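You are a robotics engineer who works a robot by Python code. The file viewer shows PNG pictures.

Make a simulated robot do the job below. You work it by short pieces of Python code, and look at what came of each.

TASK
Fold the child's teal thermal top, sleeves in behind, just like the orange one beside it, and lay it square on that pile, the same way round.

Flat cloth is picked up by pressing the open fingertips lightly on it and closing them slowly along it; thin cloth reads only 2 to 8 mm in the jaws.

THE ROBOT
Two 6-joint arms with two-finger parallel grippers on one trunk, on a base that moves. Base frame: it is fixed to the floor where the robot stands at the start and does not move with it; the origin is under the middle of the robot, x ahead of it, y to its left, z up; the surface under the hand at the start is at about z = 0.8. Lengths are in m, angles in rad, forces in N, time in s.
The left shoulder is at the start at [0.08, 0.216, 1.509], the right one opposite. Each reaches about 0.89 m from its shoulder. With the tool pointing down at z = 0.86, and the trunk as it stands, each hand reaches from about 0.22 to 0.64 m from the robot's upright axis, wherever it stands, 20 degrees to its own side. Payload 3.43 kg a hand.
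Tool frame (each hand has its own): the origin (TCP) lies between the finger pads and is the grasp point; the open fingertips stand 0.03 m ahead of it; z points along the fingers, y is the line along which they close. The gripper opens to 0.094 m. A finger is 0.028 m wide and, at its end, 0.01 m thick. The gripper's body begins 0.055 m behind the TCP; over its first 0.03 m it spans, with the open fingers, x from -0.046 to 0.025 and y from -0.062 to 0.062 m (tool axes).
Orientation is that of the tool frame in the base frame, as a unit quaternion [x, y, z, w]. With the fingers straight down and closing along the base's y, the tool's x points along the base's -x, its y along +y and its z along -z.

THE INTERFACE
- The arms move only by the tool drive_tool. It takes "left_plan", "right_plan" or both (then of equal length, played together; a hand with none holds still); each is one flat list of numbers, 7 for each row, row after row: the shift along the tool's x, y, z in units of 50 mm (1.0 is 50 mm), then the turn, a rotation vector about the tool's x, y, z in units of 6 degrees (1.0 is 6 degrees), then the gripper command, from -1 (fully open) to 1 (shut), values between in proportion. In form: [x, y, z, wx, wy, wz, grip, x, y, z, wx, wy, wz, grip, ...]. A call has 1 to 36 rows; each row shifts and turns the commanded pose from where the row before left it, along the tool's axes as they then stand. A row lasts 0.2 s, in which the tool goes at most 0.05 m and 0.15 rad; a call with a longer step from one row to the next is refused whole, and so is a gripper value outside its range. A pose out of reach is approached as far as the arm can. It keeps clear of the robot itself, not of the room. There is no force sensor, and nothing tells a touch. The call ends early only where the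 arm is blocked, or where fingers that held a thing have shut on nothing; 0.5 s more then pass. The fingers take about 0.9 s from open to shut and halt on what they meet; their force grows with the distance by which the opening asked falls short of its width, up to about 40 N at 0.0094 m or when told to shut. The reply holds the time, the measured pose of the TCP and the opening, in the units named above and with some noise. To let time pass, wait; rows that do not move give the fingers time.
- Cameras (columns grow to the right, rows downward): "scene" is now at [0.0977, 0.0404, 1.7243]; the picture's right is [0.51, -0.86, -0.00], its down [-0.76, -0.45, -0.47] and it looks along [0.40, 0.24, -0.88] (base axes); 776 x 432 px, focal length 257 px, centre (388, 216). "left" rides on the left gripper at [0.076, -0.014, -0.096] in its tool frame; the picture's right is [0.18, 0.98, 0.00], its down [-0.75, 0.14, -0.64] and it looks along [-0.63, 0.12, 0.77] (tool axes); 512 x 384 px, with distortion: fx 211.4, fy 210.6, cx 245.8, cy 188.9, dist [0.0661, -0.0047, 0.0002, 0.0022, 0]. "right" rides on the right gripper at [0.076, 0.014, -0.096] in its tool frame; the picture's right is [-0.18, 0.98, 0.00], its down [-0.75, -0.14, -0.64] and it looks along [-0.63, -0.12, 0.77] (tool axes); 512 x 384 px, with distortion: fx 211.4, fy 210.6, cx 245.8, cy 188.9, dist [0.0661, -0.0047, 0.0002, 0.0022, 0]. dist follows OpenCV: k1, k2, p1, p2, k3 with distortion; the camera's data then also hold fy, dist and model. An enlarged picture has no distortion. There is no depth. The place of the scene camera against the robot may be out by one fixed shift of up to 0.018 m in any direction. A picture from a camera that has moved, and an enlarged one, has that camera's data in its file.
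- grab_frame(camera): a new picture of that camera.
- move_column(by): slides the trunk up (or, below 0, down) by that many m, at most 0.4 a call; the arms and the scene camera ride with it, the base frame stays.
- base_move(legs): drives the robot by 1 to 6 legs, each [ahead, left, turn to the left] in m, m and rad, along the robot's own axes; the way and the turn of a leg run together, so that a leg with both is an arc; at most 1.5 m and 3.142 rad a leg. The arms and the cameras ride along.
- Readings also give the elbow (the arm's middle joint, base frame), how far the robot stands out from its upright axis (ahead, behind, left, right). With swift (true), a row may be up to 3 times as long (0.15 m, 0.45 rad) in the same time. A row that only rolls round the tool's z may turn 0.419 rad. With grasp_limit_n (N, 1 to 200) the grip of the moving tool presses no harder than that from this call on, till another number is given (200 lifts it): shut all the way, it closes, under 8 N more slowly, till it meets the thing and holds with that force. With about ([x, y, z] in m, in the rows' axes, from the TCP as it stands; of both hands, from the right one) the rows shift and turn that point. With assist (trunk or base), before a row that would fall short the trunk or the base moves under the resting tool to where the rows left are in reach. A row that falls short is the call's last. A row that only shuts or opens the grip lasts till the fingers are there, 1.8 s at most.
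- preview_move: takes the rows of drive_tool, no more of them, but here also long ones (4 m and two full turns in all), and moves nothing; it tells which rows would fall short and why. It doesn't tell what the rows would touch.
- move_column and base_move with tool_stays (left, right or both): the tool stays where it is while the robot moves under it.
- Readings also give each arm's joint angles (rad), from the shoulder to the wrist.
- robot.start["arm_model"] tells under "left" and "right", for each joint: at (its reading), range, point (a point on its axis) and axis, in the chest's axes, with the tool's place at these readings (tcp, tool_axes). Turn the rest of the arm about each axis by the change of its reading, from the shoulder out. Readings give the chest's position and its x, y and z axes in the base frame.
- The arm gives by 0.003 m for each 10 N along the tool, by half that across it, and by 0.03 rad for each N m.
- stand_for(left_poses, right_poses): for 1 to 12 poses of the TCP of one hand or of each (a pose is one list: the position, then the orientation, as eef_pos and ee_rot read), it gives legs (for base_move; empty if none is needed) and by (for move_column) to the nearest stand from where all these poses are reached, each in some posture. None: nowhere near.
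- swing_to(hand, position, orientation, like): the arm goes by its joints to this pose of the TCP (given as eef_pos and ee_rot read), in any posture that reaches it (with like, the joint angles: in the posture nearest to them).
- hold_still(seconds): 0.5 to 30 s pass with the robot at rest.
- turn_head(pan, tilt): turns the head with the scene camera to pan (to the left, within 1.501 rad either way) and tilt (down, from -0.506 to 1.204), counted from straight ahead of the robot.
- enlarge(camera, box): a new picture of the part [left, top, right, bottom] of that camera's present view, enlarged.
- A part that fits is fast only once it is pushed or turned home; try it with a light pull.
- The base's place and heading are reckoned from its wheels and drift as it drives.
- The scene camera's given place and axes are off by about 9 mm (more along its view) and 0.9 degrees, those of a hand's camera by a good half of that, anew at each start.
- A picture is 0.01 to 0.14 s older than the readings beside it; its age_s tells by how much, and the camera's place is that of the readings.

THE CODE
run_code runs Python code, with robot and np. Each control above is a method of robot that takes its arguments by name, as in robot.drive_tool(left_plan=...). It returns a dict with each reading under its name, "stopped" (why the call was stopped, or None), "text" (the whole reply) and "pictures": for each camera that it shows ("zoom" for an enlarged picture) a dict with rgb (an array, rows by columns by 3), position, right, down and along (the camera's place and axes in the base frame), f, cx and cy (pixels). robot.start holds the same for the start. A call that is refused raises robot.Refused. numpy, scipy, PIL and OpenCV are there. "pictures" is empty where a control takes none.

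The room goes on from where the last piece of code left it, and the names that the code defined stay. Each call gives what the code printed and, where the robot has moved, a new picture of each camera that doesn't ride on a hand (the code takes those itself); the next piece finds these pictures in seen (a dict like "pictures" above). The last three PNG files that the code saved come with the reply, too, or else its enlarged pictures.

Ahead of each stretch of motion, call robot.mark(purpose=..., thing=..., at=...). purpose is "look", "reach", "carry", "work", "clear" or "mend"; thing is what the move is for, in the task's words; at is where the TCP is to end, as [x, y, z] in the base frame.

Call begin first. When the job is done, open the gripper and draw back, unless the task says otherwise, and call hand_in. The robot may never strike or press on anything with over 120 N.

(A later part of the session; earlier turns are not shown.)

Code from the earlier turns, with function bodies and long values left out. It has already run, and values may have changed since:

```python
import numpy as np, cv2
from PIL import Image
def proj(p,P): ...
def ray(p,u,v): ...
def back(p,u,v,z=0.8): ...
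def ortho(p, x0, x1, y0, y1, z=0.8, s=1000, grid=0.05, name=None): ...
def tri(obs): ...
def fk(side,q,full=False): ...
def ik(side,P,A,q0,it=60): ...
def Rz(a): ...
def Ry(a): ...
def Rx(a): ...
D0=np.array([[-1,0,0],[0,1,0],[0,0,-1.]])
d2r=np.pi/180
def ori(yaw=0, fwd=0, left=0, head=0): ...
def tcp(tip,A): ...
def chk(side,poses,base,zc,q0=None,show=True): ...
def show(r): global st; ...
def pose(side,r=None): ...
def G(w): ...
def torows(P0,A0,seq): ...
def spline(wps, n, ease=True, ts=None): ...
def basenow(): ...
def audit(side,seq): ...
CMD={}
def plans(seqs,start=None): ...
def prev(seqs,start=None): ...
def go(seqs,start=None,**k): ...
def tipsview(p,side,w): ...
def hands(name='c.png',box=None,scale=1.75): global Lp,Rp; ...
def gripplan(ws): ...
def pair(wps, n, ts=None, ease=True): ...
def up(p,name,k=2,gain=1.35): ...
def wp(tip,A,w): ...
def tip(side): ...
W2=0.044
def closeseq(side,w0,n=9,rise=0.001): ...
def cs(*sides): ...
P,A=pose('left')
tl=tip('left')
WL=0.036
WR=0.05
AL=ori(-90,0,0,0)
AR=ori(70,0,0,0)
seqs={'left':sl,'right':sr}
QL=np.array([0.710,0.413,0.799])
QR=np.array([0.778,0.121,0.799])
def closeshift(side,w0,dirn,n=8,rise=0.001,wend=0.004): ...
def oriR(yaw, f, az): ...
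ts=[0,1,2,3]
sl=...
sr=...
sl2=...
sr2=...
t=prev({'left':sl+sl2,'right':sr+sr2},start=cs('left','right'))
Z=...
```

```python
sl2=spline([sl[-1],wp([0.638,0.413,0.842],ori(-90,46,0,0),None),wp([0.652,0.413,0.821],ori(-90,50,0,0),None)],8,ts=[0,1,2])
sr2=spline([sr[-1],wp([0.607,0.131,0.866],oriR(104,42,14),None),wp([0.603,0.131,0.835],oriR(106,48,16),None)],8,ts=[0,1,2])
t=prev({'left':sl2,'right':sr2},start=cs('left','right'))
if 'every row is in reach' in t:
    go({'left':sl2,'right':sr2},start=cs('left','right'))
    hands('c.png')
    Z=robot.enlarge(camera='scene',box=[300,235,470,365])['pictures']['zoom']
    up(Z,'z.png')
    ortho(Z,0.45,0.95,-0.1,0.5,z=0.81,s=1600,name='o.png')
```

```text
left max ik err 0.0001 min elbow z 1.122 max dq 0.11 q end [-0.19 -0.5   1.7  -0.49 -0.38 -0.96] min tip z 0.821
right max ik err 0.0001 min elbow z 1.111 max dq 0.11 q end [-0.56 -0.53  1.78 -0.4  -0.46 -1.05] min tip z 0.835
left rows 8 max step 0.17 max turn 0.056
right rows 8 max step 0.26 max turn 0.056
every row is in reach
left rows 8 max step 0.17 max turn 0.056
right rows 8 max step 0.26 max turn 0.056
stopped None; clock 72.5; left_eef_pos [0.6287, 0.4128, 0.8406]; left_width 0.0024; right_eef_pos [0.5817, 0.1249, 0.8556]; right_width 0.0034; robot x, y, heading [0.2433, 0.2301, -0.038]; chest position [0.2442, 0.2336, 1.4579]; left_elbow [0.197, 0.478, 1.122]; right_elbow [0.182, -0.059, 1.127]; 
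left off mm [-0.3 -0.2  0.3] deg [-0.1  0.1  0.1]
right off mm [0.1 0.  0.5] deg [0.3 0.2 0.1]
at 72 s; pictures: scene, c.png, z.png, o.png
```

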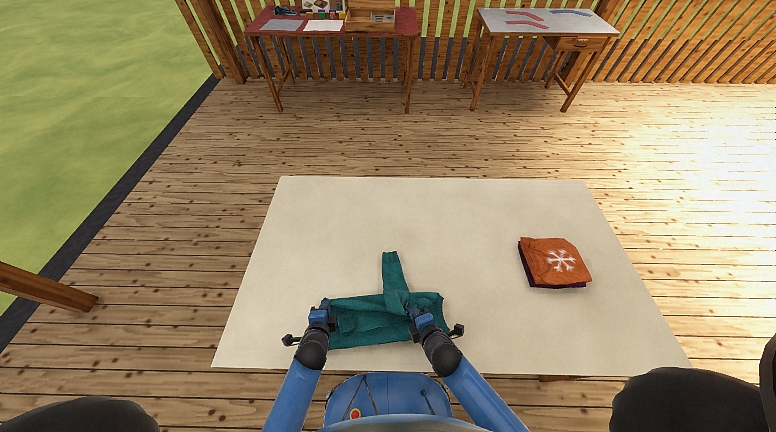

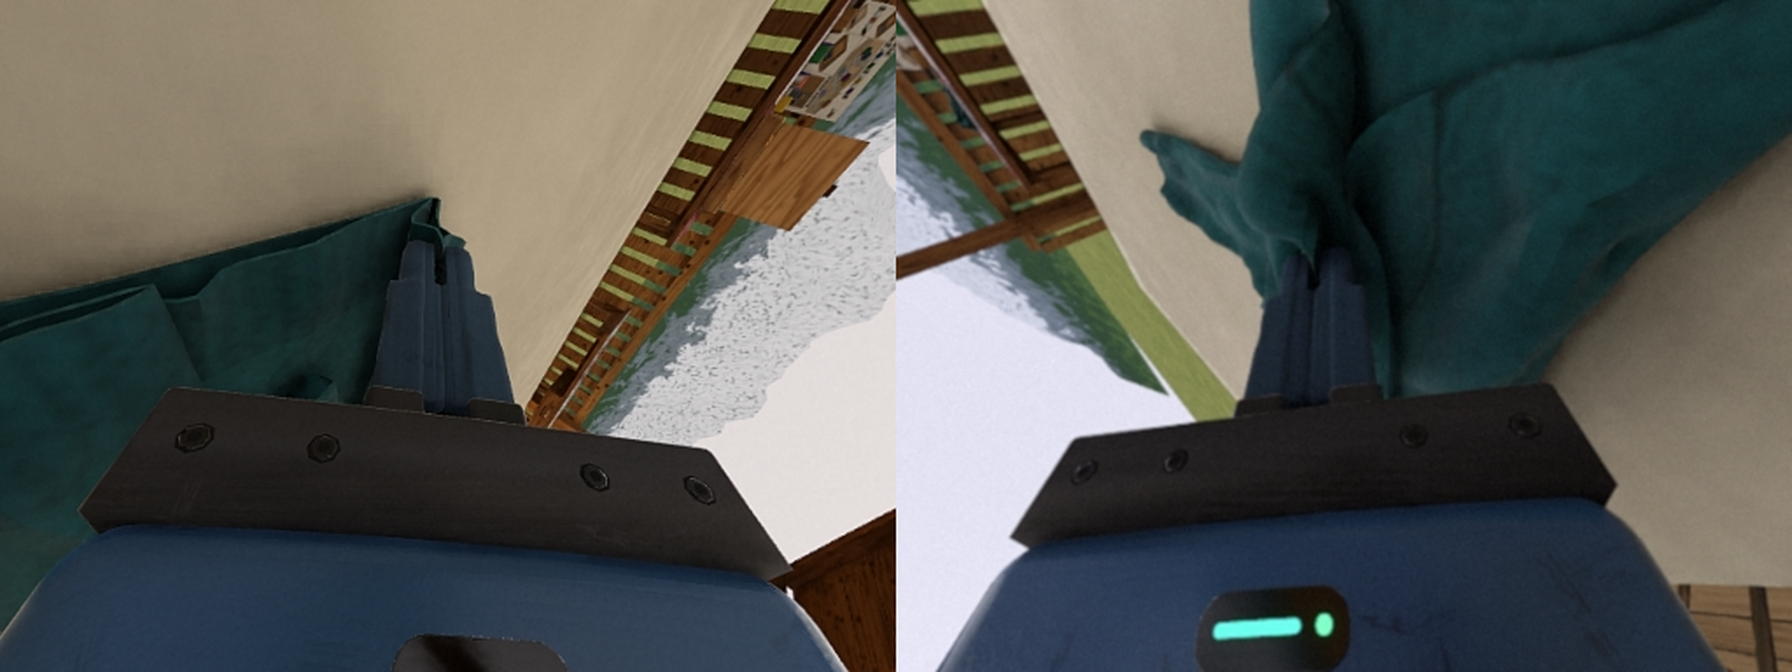

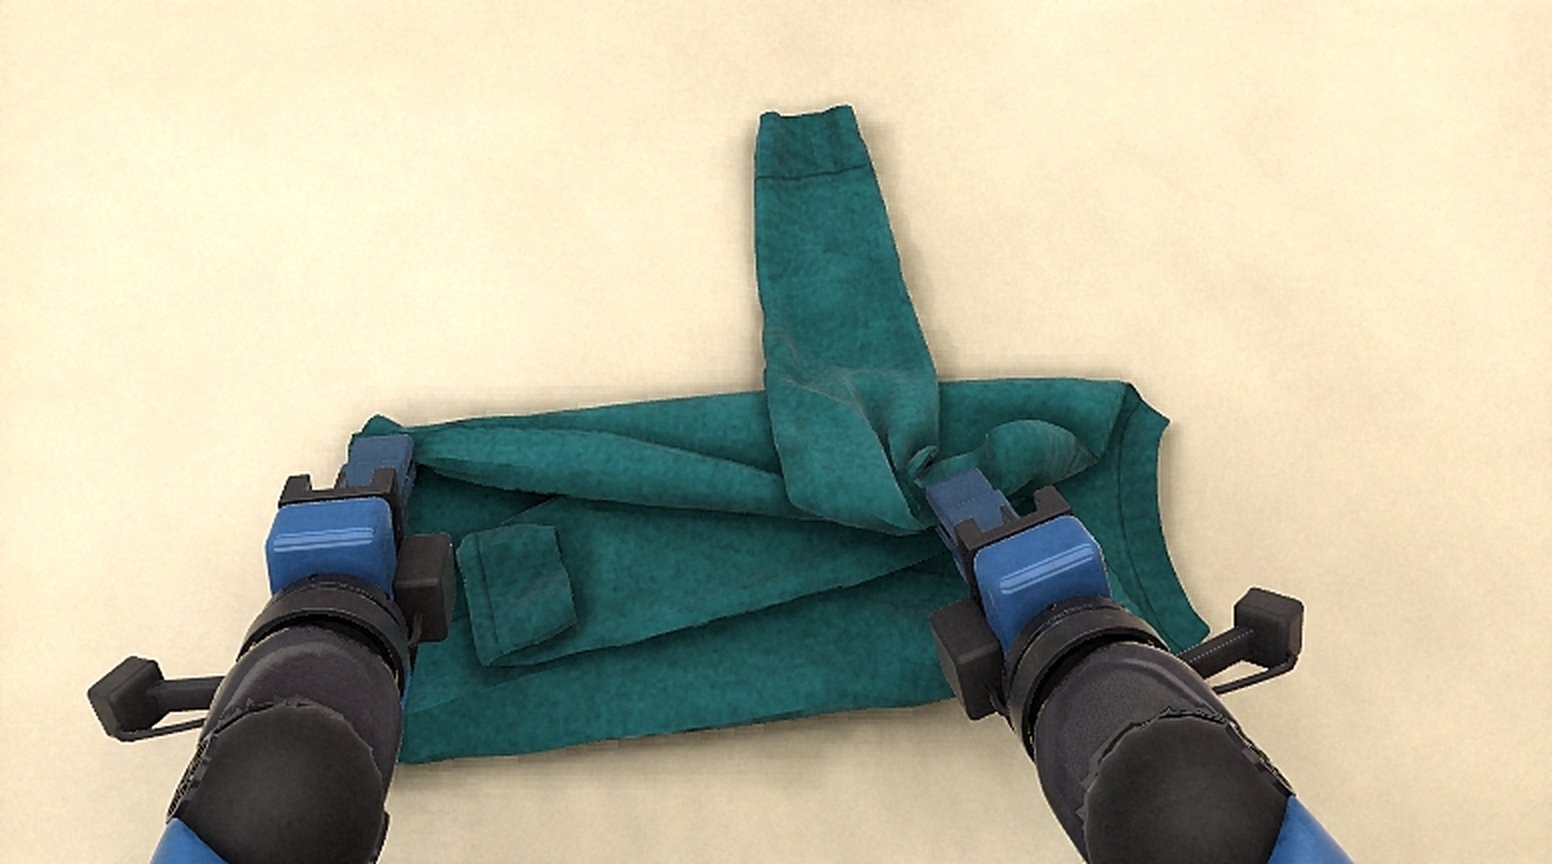

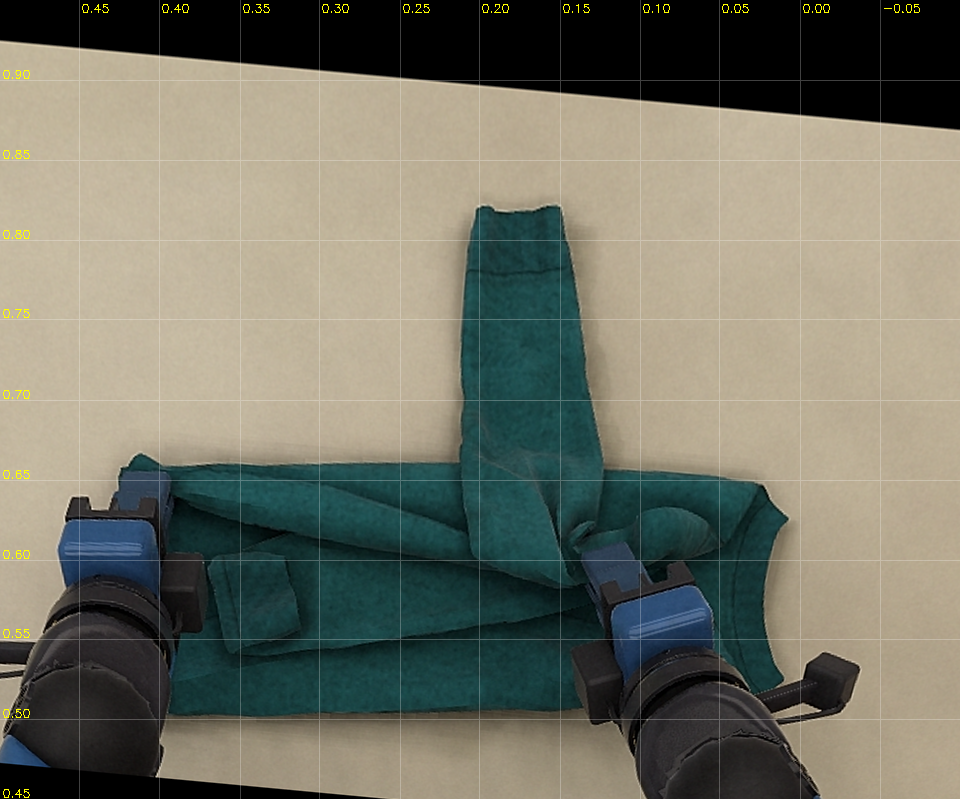

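```python
sl3=spline([sl2[-1],wp([0.66,0.413,0.823],ori(-90,50,0,0),None),wp([0.667,0.413,0.819],ori(-90,50,0,0),None)],6,ts=[0,1,2])
sr3=spline([sr2[-1],wp([0.622,0.131,0.842],oriR(104,48,14),None),wp([0.638,0.131,0.831],oriR(102,48,12),None)],6,ts=[0,1,2])
t=prev({'left':sl3,'right':sr3},start=cs('left','right'))
if 'every row is in reach' in t:
    go({'left':sl3,'right':sr3},start=cs('left','right'))
    hands('c.png')
    Z=robot.enlarge(camera='scene',box=[300,235,470,365])['pictures']['zoom']
    up(Z,'z.png')
    ortho(Z,0.45,0.95,-0.1,0.5,z=0.81,s=1600,name='o.png')
```

```text
left max ik err 0.0001 min elbow z 1.116 max dq 0.02 q end [-0.17 -0.46  1.67 -0.44 -0.38 -1.02] min tip z 0.819
right max ik err 0.0001 min elbow z 1.115 max dq 0.03 q end [-0.52 -0.44  1.72 -0.43 -0.5  -1.  ] min tip z 0.831
left rows 6 max step 0.07 max turn 0.000
right rows 6 max step 0.17 max turn 0.017
every row is in reach
left rows 6 max step 0.07 max turn 0.000
right rows 6 max step 0.17 max turn 0.017
stopped None; clock 74.2; left_eef_pos [0.6434, 0.4132, 0.8378]; left_width 0.0024; right_eef_pos [0.6168, 0.1263, 0.8513]; right_width 0.0034; robot x, y, heading [0.2433, 0.2301, -0.038]; chest position [0.2442, 0.2336, 1.4579]; left_elbow [0.209, 0.472, 1.117]; right_elbow [0.207, -0.041, 1.115]; 
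left off mm [-0.6  0.2 -0.5] deg [-0.1  0.1  0.1]
right off mm [ 0.6 -0.1  0.2] deg [ 0.  -0.1  0.1]
at 76 s; pictures: scene, c.png, z.png, o.png
```

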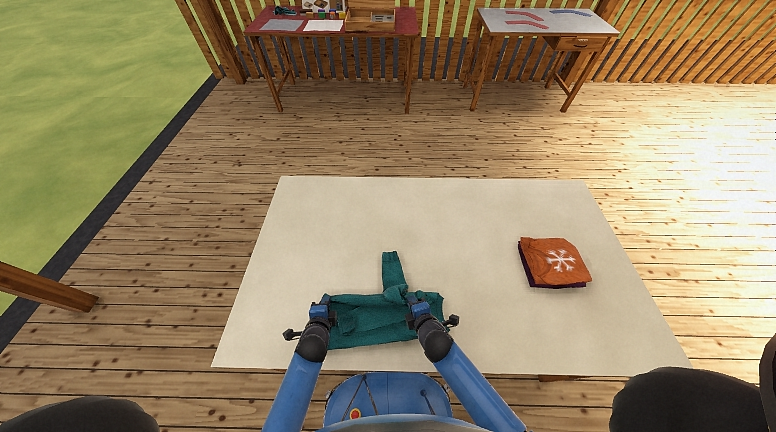

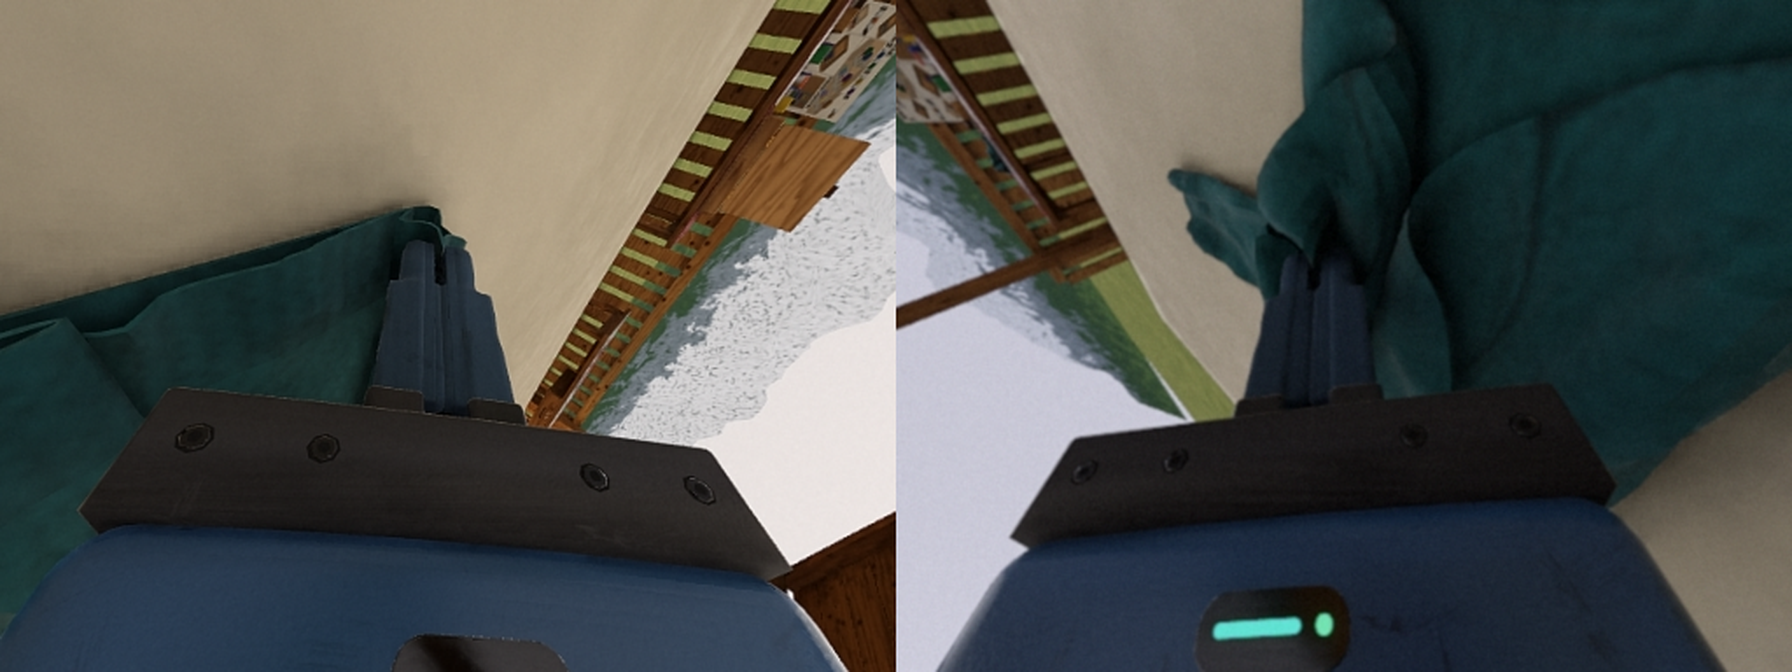

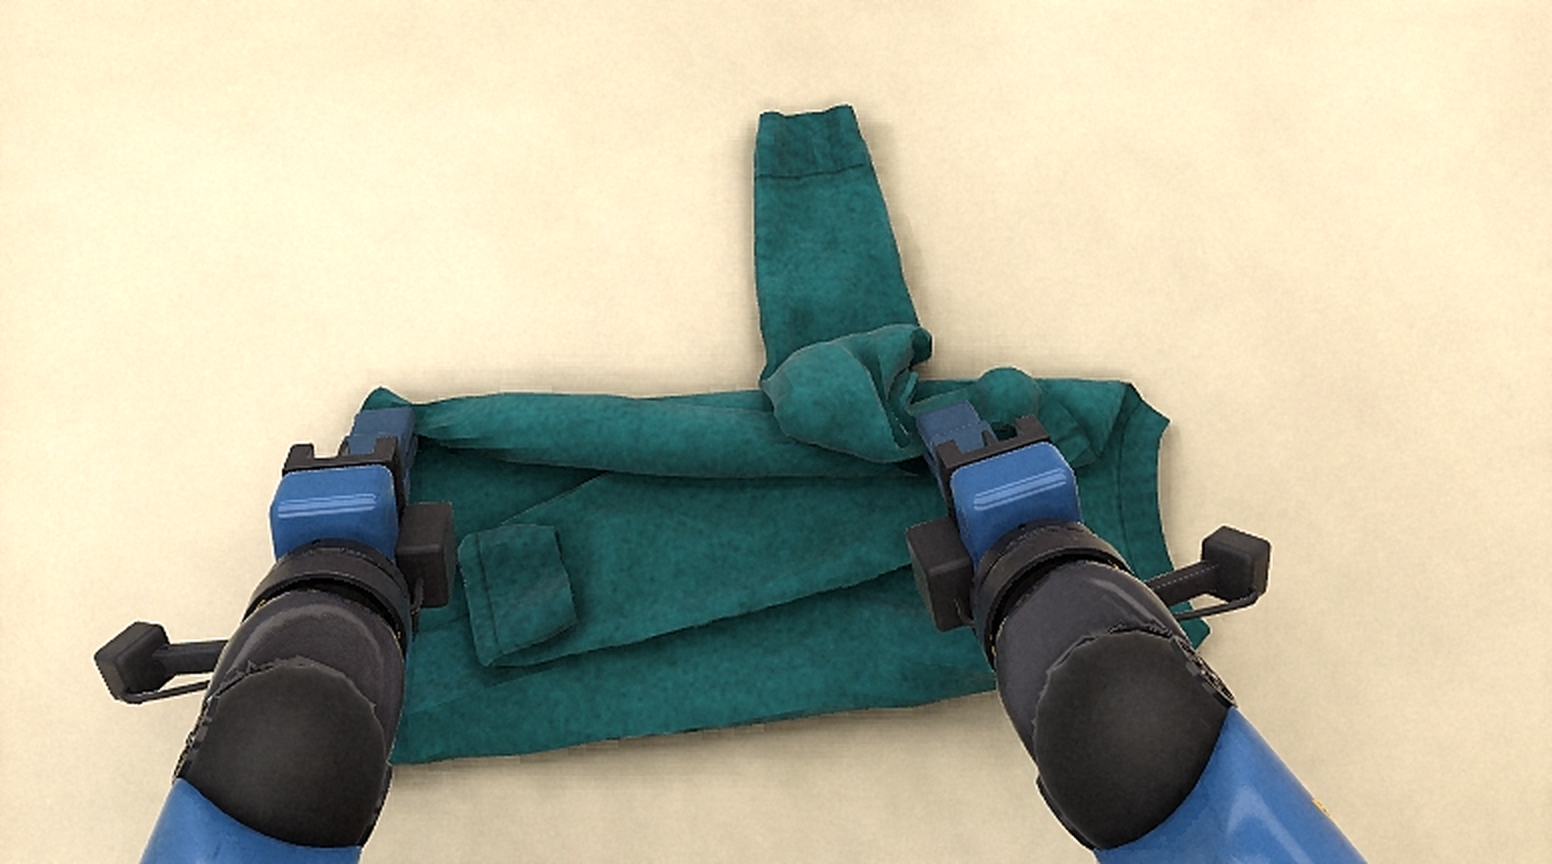

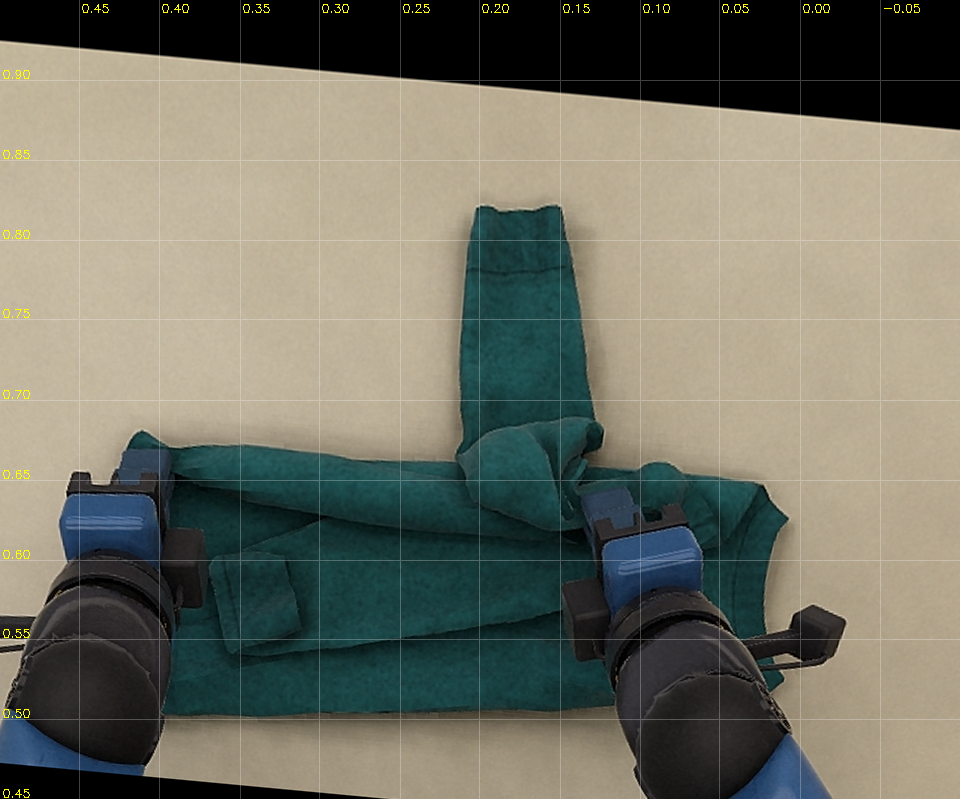

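```python
ts=[0,1,2,3,4]
sl4=spline([sl3[-1],wp([0.668,0.413,0.826],ori(-90,42,0,0),None),wp([0.678,0.413,0.83],ori(-90,28,0,0),None),wp([0.693,0.413,0.822],ori(-90,14,0,0),None),wp([0.703,0.413,0.811],ori(-90,5,0,0),None)],13,ts=ts)
sr4=spline([sr3[-1],wp([0.635,0.131,0.875],oriR(98,38,8),None),wp([0.69,0.13,0.886],oriR(90,24,0),None),wp([0.745,0.129,0.852],oriR(82,10,-8),None),wp([0.766,0.129,0.813],oriR(78,3,-12),None)],13,ts=ts)
t=prev({'left':sl4,'right':sr4},start=cs('left','right'))
if 'every row is in reach' in t:
    robot.mark(purpose='mend',thing='second side fold, too narrow',at=list(sr4[-1][0]))
    go({'left':sl4,'right':sr4},start=cs('left','right'))
    hands('c.png')
    Z=robot.enlarge(camera='scene',box=[300,235,470,365])['pictures']['zoom']
    up(Z,'z.png')
    ortho(Z,0.45,0.95,-0.1,0.5,z=0.81,s=1600,name='o.png')
```

```text
left max ik err 0.0001 min elbow z 1.094 max dq 0.14 q end [-0.05 -0.    1.53 -0.01 -1.44 -1.48] min tip z 0.811
right max ik err 0.0000 min elbow z 1.094 max dq 0.16 q end [-0.3   0.3   1.14 -0.02 -1.4  -1.1 ] min tip z 0.813
left rows 13 max step 0.17 max turn 0.087
right rows 13 max step 0.57 max turn 0.100
every row is in reach
left rows 13 max step 0.17 max turn 0.087
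right rows 13 max step 0.57 max turn 0.100
stopped None; clock 82.1; left_eef_pos [0.7005, 0.4135, 0.841]; left_width 0.0024; right_eef_pos [0.7654, 0.1293, 0.8427]; right_width 0.0034; robot x, y, heading [0.2433, 0.2301, -0.038]; chest position [0.2445, 0.2338, 1.4579]; left_elbow [0.368, 0.443, 1.095]; right_elbow [0.454, 0.051, 1.123]; 
left off mm [0.1 0.5 0.1] deg [-0.1  0.1 -0. ]
right off mm [ 0.9 -0.  -0.3] deg [ 0.2 -0.  -0.3]
at 82 s; pictures: scene, c.png, z.png, o.png
```

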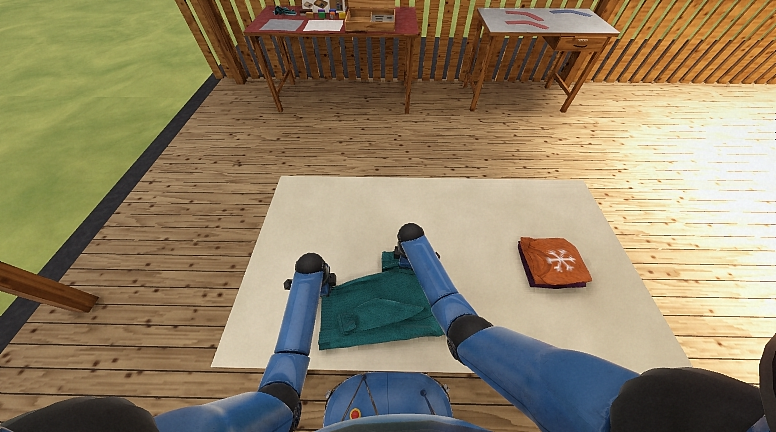

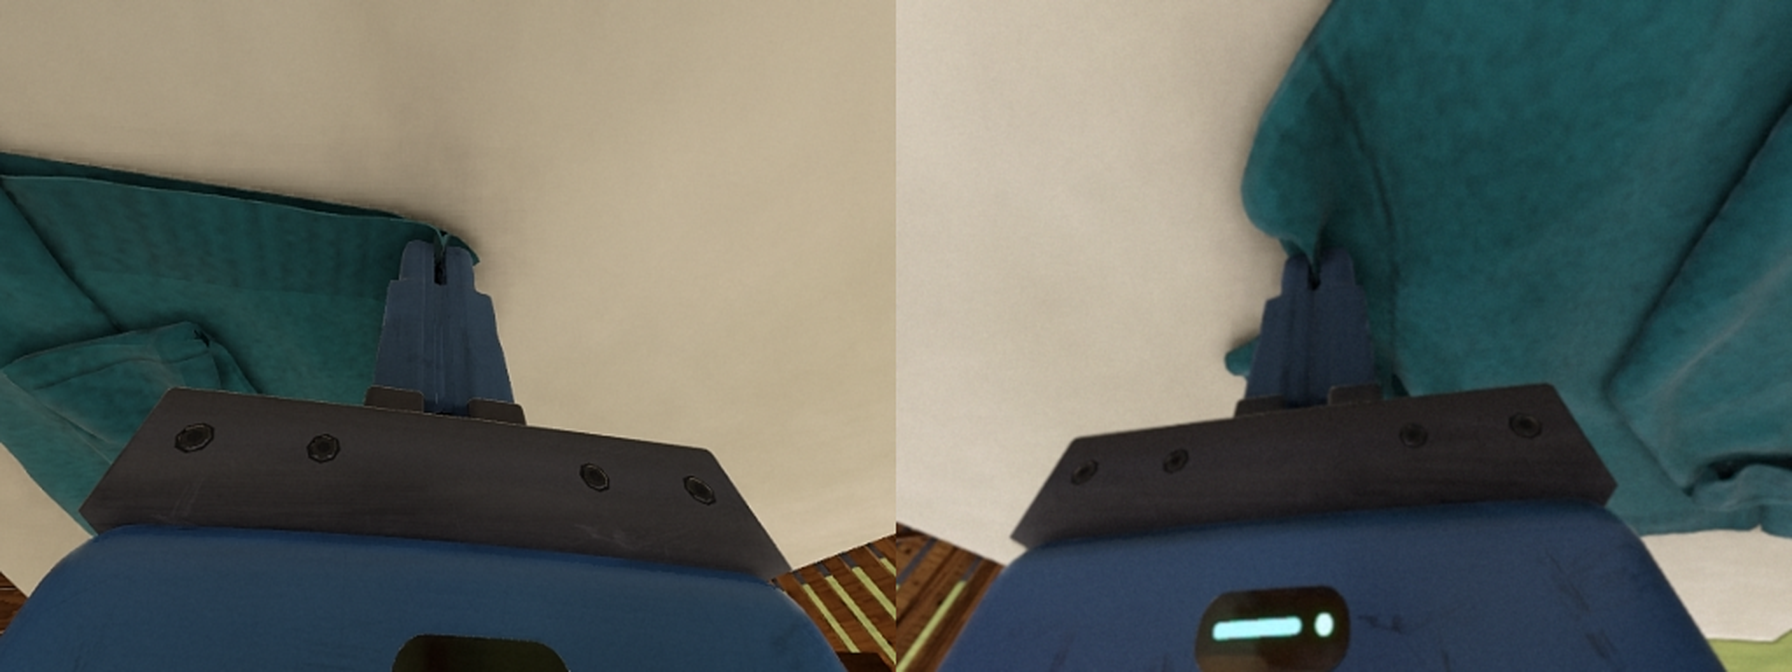

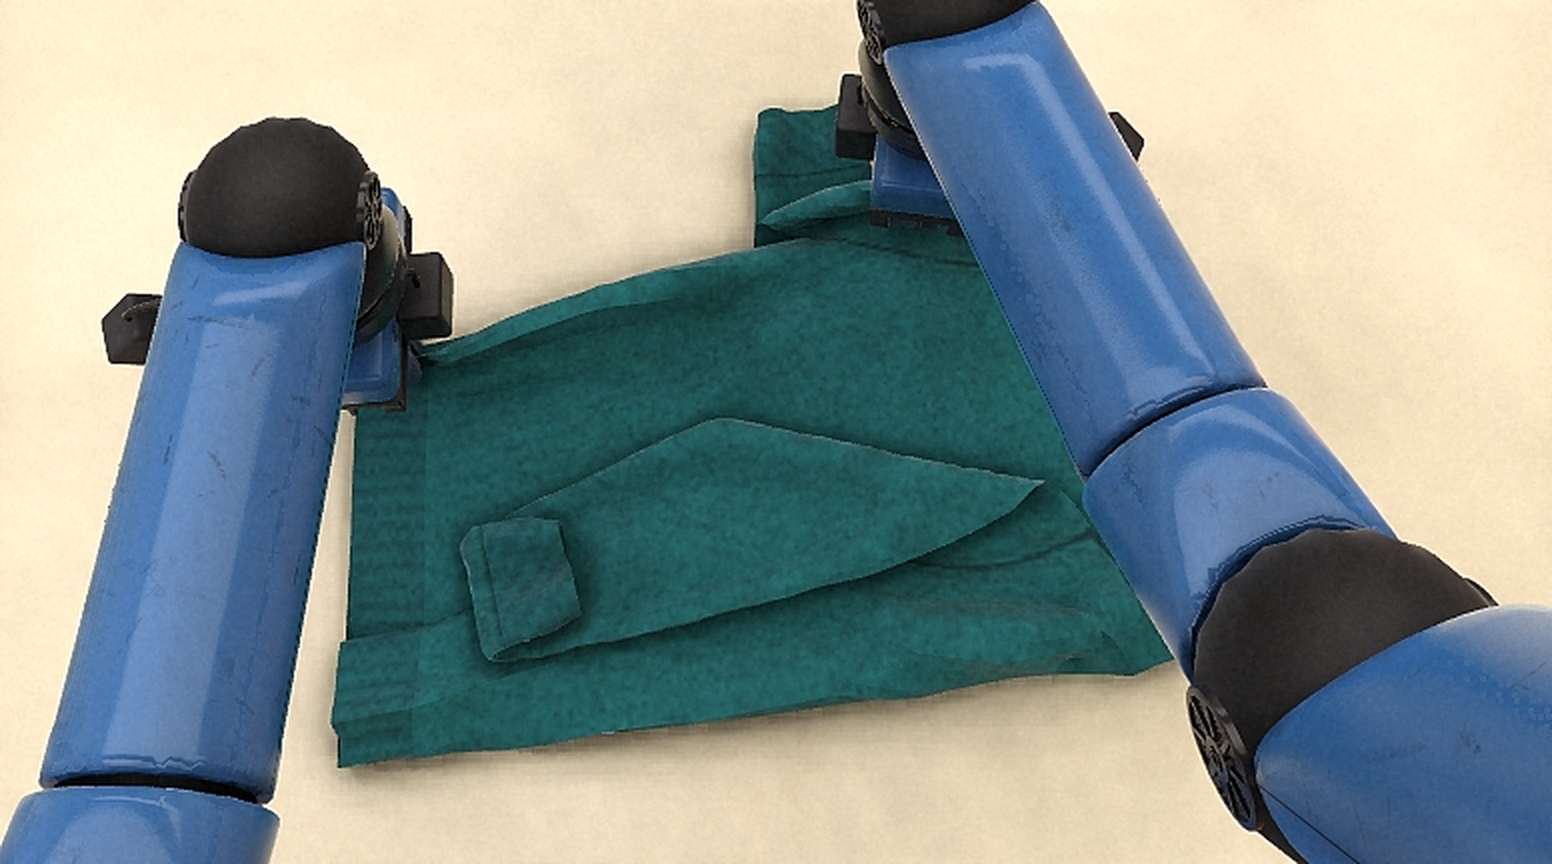

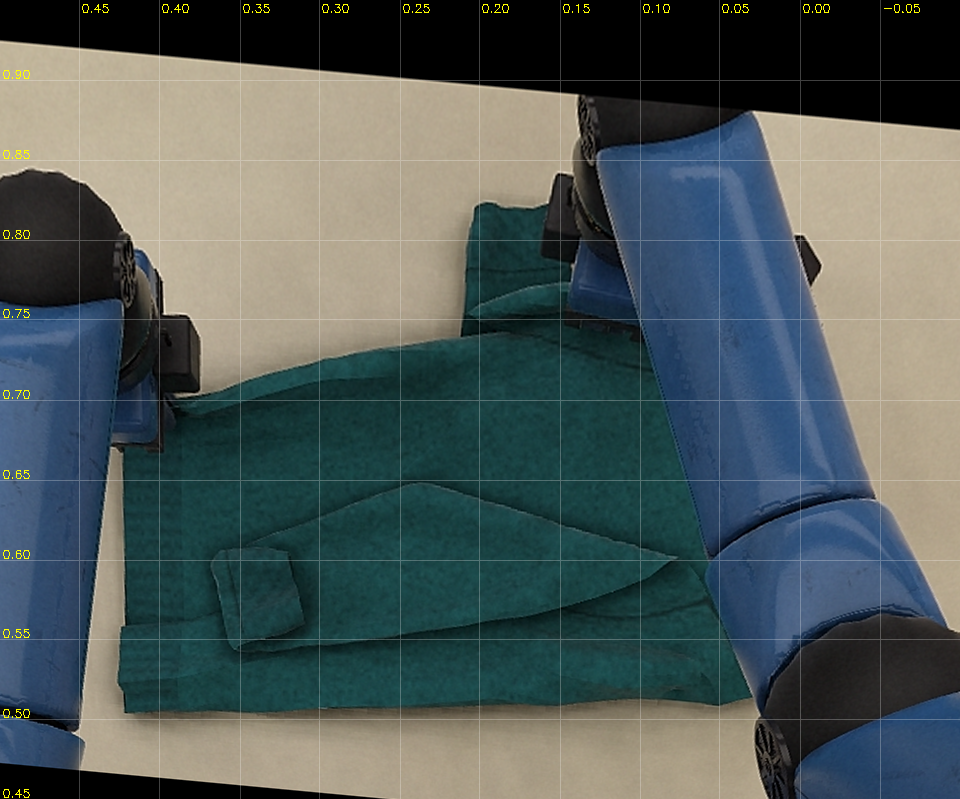

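```python
sl5=spline([sl4[-1],wp([0.694,0.413,0.822],ori(-90,14,0,0),None),wp([0.68,0.413,0.829],ori(-90,28,0,0),None),wp([0.668,0.413,0.827],ori(-90,42,0,0),None),wp([0.661,0.413,0.82],ori(-90,50,0,0),None)],15,ts=ts)
sr5=spline([sr4[-1],wp([0.748,0.129,0.848],oriR(82,10,-8),None),wp([0.695,0.13,0.872],oriR(90,24,0),None),wp([0.649,0.131,0.857],oriR(98,40,8),None),wp([0.629,0.131,0.832],oriR(102,50,12),None)],15,ts=ts)
t=prev({'left':sl5,'right':sr5},start=cs('left','right'))
if 'every row is in reach' in t:
    robot.mark(purpose='work',thing='fold the second side over the back',at=list(sr5[-1][0]))
    go({'left':sl5,'right':sr5},start=cs('left','right'))
    hands('c.png')
    Z=robot.enlarge(camera='scene',box=[300,235,470,365])['pictures']['zoom']
    up(Z,'z.png')
    ortho(Z,0.45,0.95,-0.1,0.5,z=0.81,s=1600,name='o.png')
```

```text
left max ik err 0.0001 min elbow z 1.094 max dq 0.12 q end [-0.18 -0.47  1.68 -0.46 -0.38 -1.  ] min tip z 0.813
right max ik err 0.0001 min elbow z 1.094 max dq 0.15 q end [-0.56 -0.47  1.72 -0.55 -0.46 -0.87] min tip z 0.818
left rows 15 max step 0.14 max turn 0.074
right rows 15 max step 0.43 max turn 0.095
every row is in reach
left rows 15 max step 0.14 max turn 0.074
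right rows 15 max step 0.43 max turn 0.095
stopped None; clock 85.5; left_eef_pos [0.6381, 0.4127, 0.8394]; left_width 0.0024; right_eef_pos [0.607, 0.1267, 0.8512]; right_width 0.0034; robot x, y, heading [0.2433, 0.2301, -0.038]; chest position [0.2444, 0.2337, 1.4579]; left_elbow [0.204, 0.474, 1.119]; right_elbow [0.202, -0.05, 1.118]; 
left off mm [ 0.1 -0.3  0.1] deg [-0.2 -0.   0. ]
right off mm [ 0.5  0.5 -0.1] deg [ 0.2  0.2 -0.2]
at 86 s; pictures: scene, c.png, z.png, o.png
```

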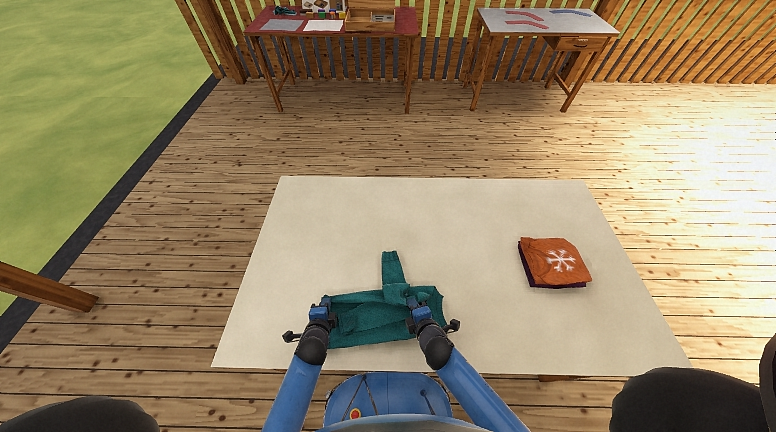

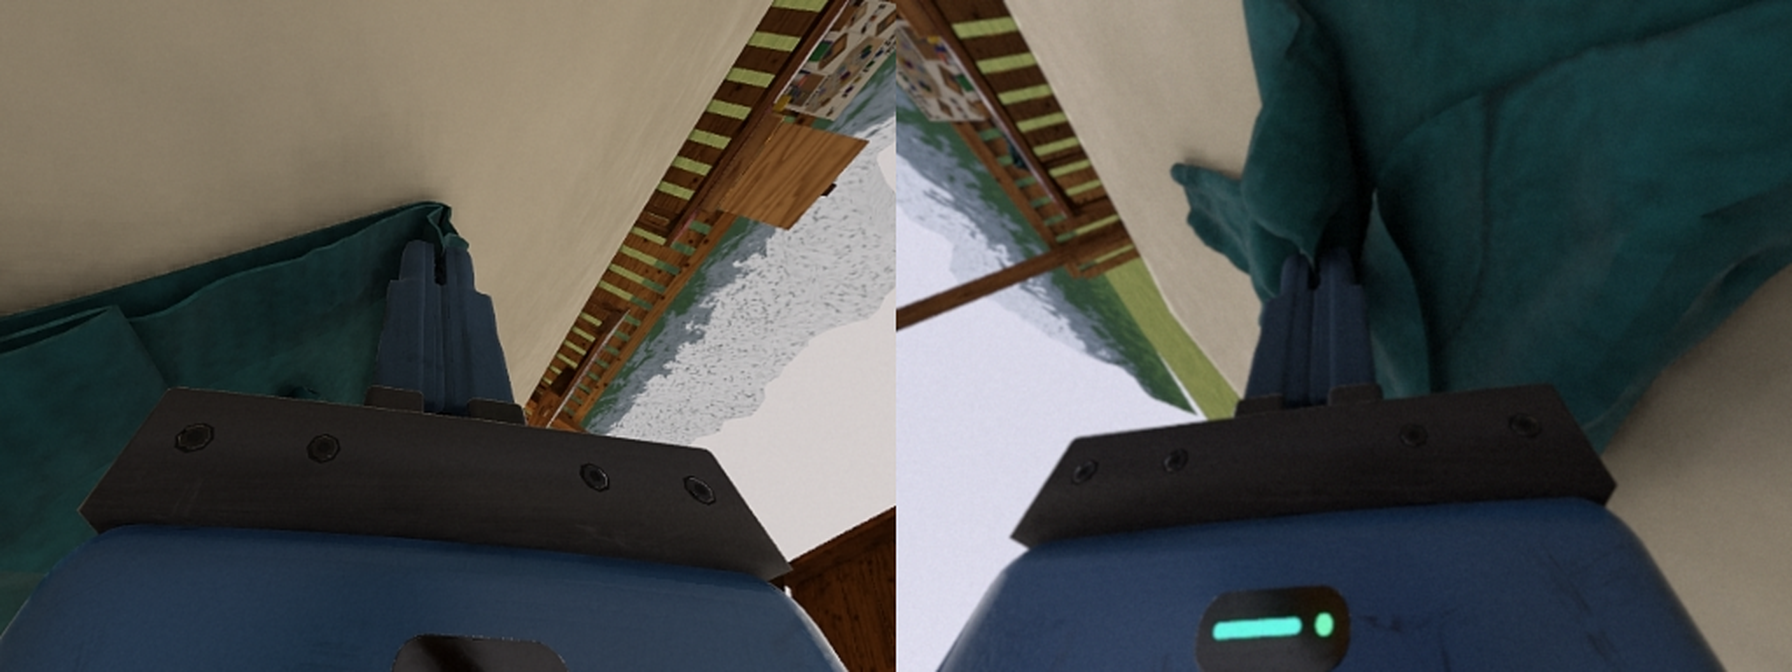

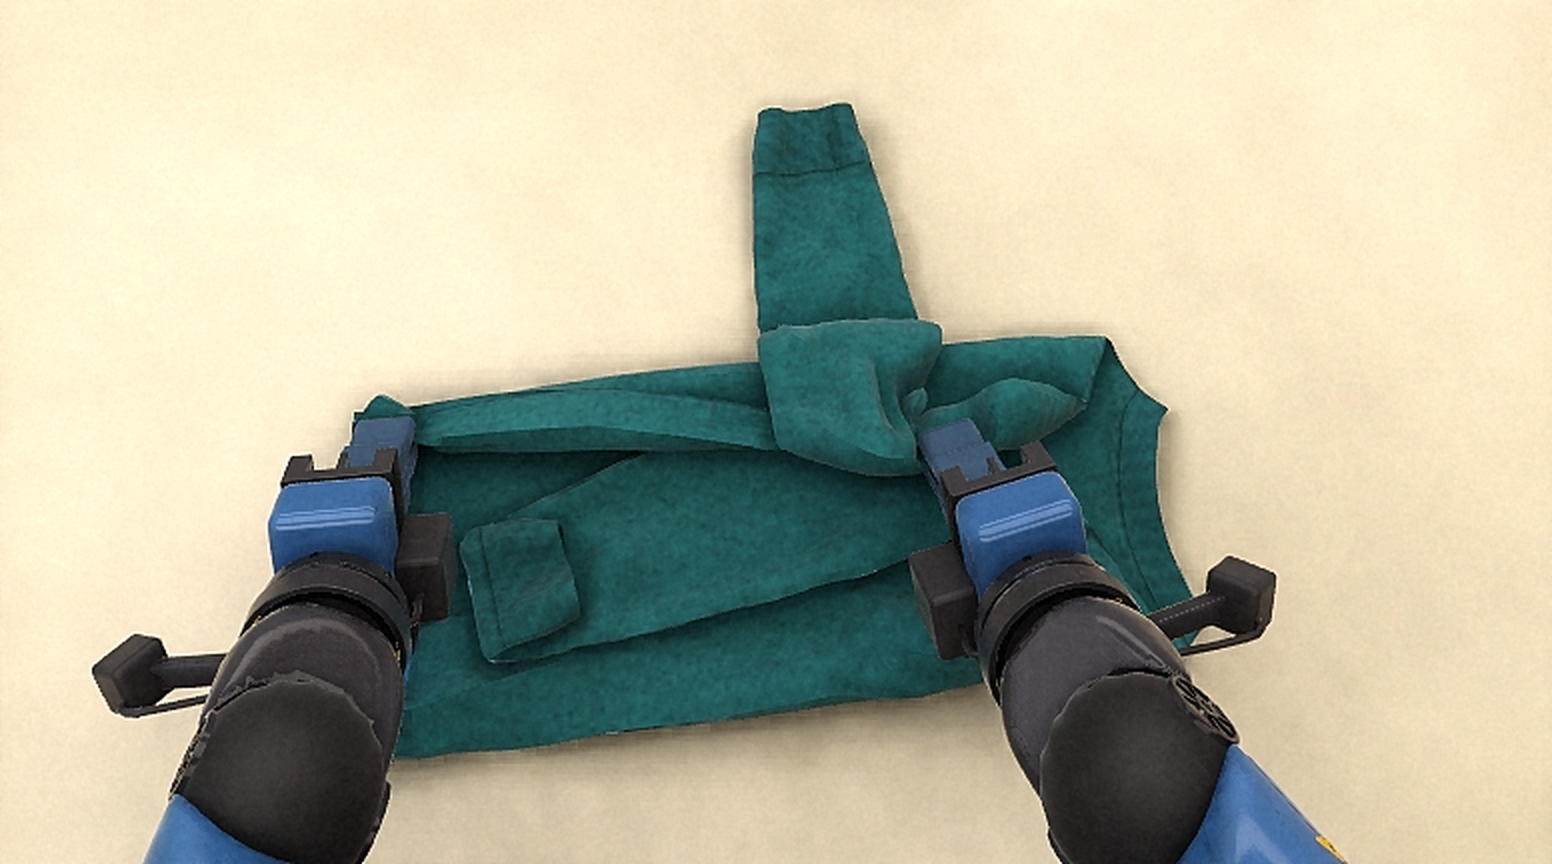

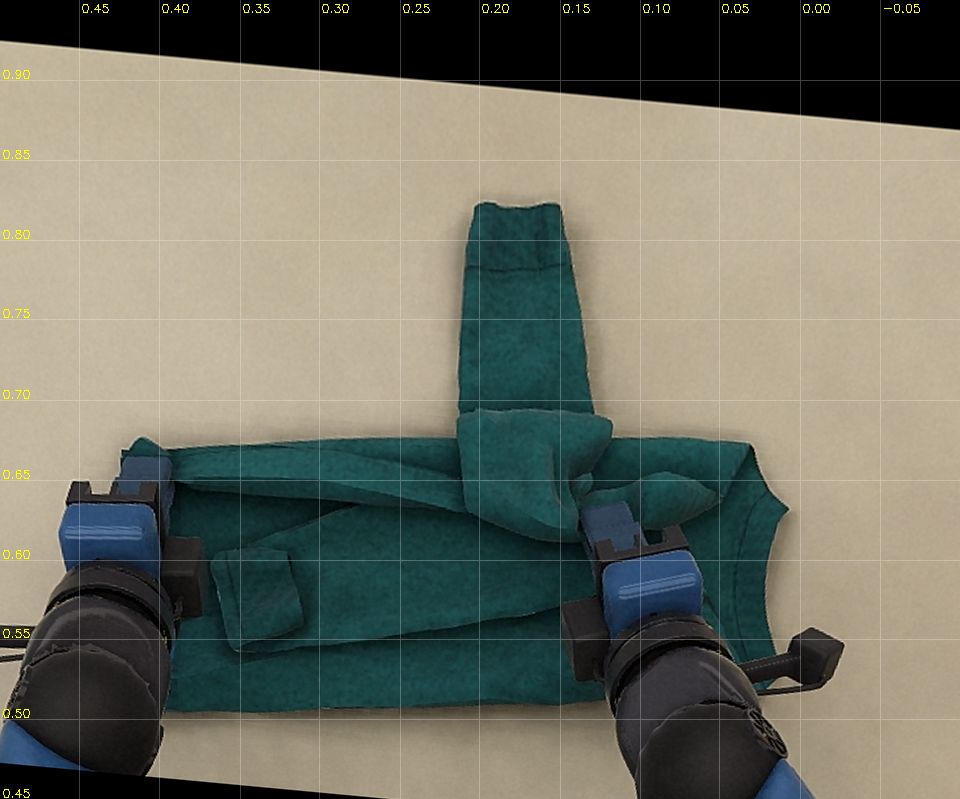

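```python
robot.mark(purpose='clear',thing='second side fold',at=[0.62,0.41,0.88])
show(robot.drive_tool(left_plan=gripplan([0.018]),right_plan=gripplan([0.02])))
P,A=pose('left'); tl=tip('left'); Pr,Ar=pose('right'); tr=tip('right')
W3=0.04; A2=ori(-90,0,0,0)
sl=spline([(P,A,G(.018)),wp(tl-0.024*A[:,2],A,.022),wp([0.665,0.37,0.885],ori(-90,28,0,0),W3),wp([0.76,0.245,0.885],ori(-90,8,0,0),W3),wp([0.805,0.185,0.85],A2,W3)],16)
sr=spline([(Pr,Ar,G(.02)),wp(tr-0.028*Ar[:,2],Ar,.024),wp([0.60,0.07,0.91],oriR(92,30,6),W3),wp([0.62,-0.08,0.93],oriR(80,15,0),W3)],16)
seqs={'left':sl,'right':sr}
t=prev(seqs)
if 'every row is in reach' in t:
    robot.mark(purpose='reach',thing='cuff of the second sleeve',at=list(sl[-1][0]))
    go(seqs)
    hands('c.png')
    Z=robot.enlarge(camera='scene',box=[300,235,470,365])['pictures']['zoom']
    up(Z,'z.png')
    a=ortho(Lp,0.55,0.9,0.0,0.35,z=0.804,s=2000); b=ortho(Z,0.48,0.83,-0.03,0.47,z=0.81,s=2000)
    Image.fromarray(np.hstack([a[:699],b[:699]])).save('o.png')
```

```text
stopped None; clock 86.3; left_eef_pos [0.6381, 0.4126, 0.8402]; left_width 0.0183; right_eef_pos [0.6071, 0.1268, 0.851]; right_width 0.0203; robot x, y, heading [0.2433, 0.2301, -0.038]; chest position [0.2442, 0.2337, 1.4579]; left_elbow [0.204, 0.474, 1.119]; right_elbow [0.202, -0.05, 1.118]; 
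left max ik err 0.0001 min elbow z 1.094 max dq 0.21 q end [-0.46  0.59  0.8   0.   -1.39 -1.07] min tip z 0.829
right max ik err 0.0000 min elbow z 1.097 max dq 0.13 q end [ 0.33 -0.24  2.12  0.09 -1.63 -1.75] min tip z 0.837
left rows 16 max step 0.64 max turn 0.085
right rows 16 max step 0.52 max turn 0.065
every row is in reach
left rows 16 max step 0.64 max turn 0.085
right rows 16 max step 0.52 max turn 0.065
stopped None; clock 90.2; left_eef_pos [0.805, 0.1849, 0.879]; left_width 0.0393; right_eef_pos [0.6126, -0.0803, 0.9599]; right_width 0.0405; robot x, y, heading [0.2433, 0.2301, -0.038]; chest position [0.2445, 0.2334, 1.4579]; left_elbow [0.538, 0.332, 1.179]; right_elbow [0.266, 0.034, 1.098]; 
left off mm [ 0.  -0.1 -1. ] deg [ 0.3 -0.   0.2]
right off mm [ 0.4 -0.3  0.9] deg [ 0.  -0.3  0.3]
at 90 s; pictures: scene, c.png, z.png, o.png
```

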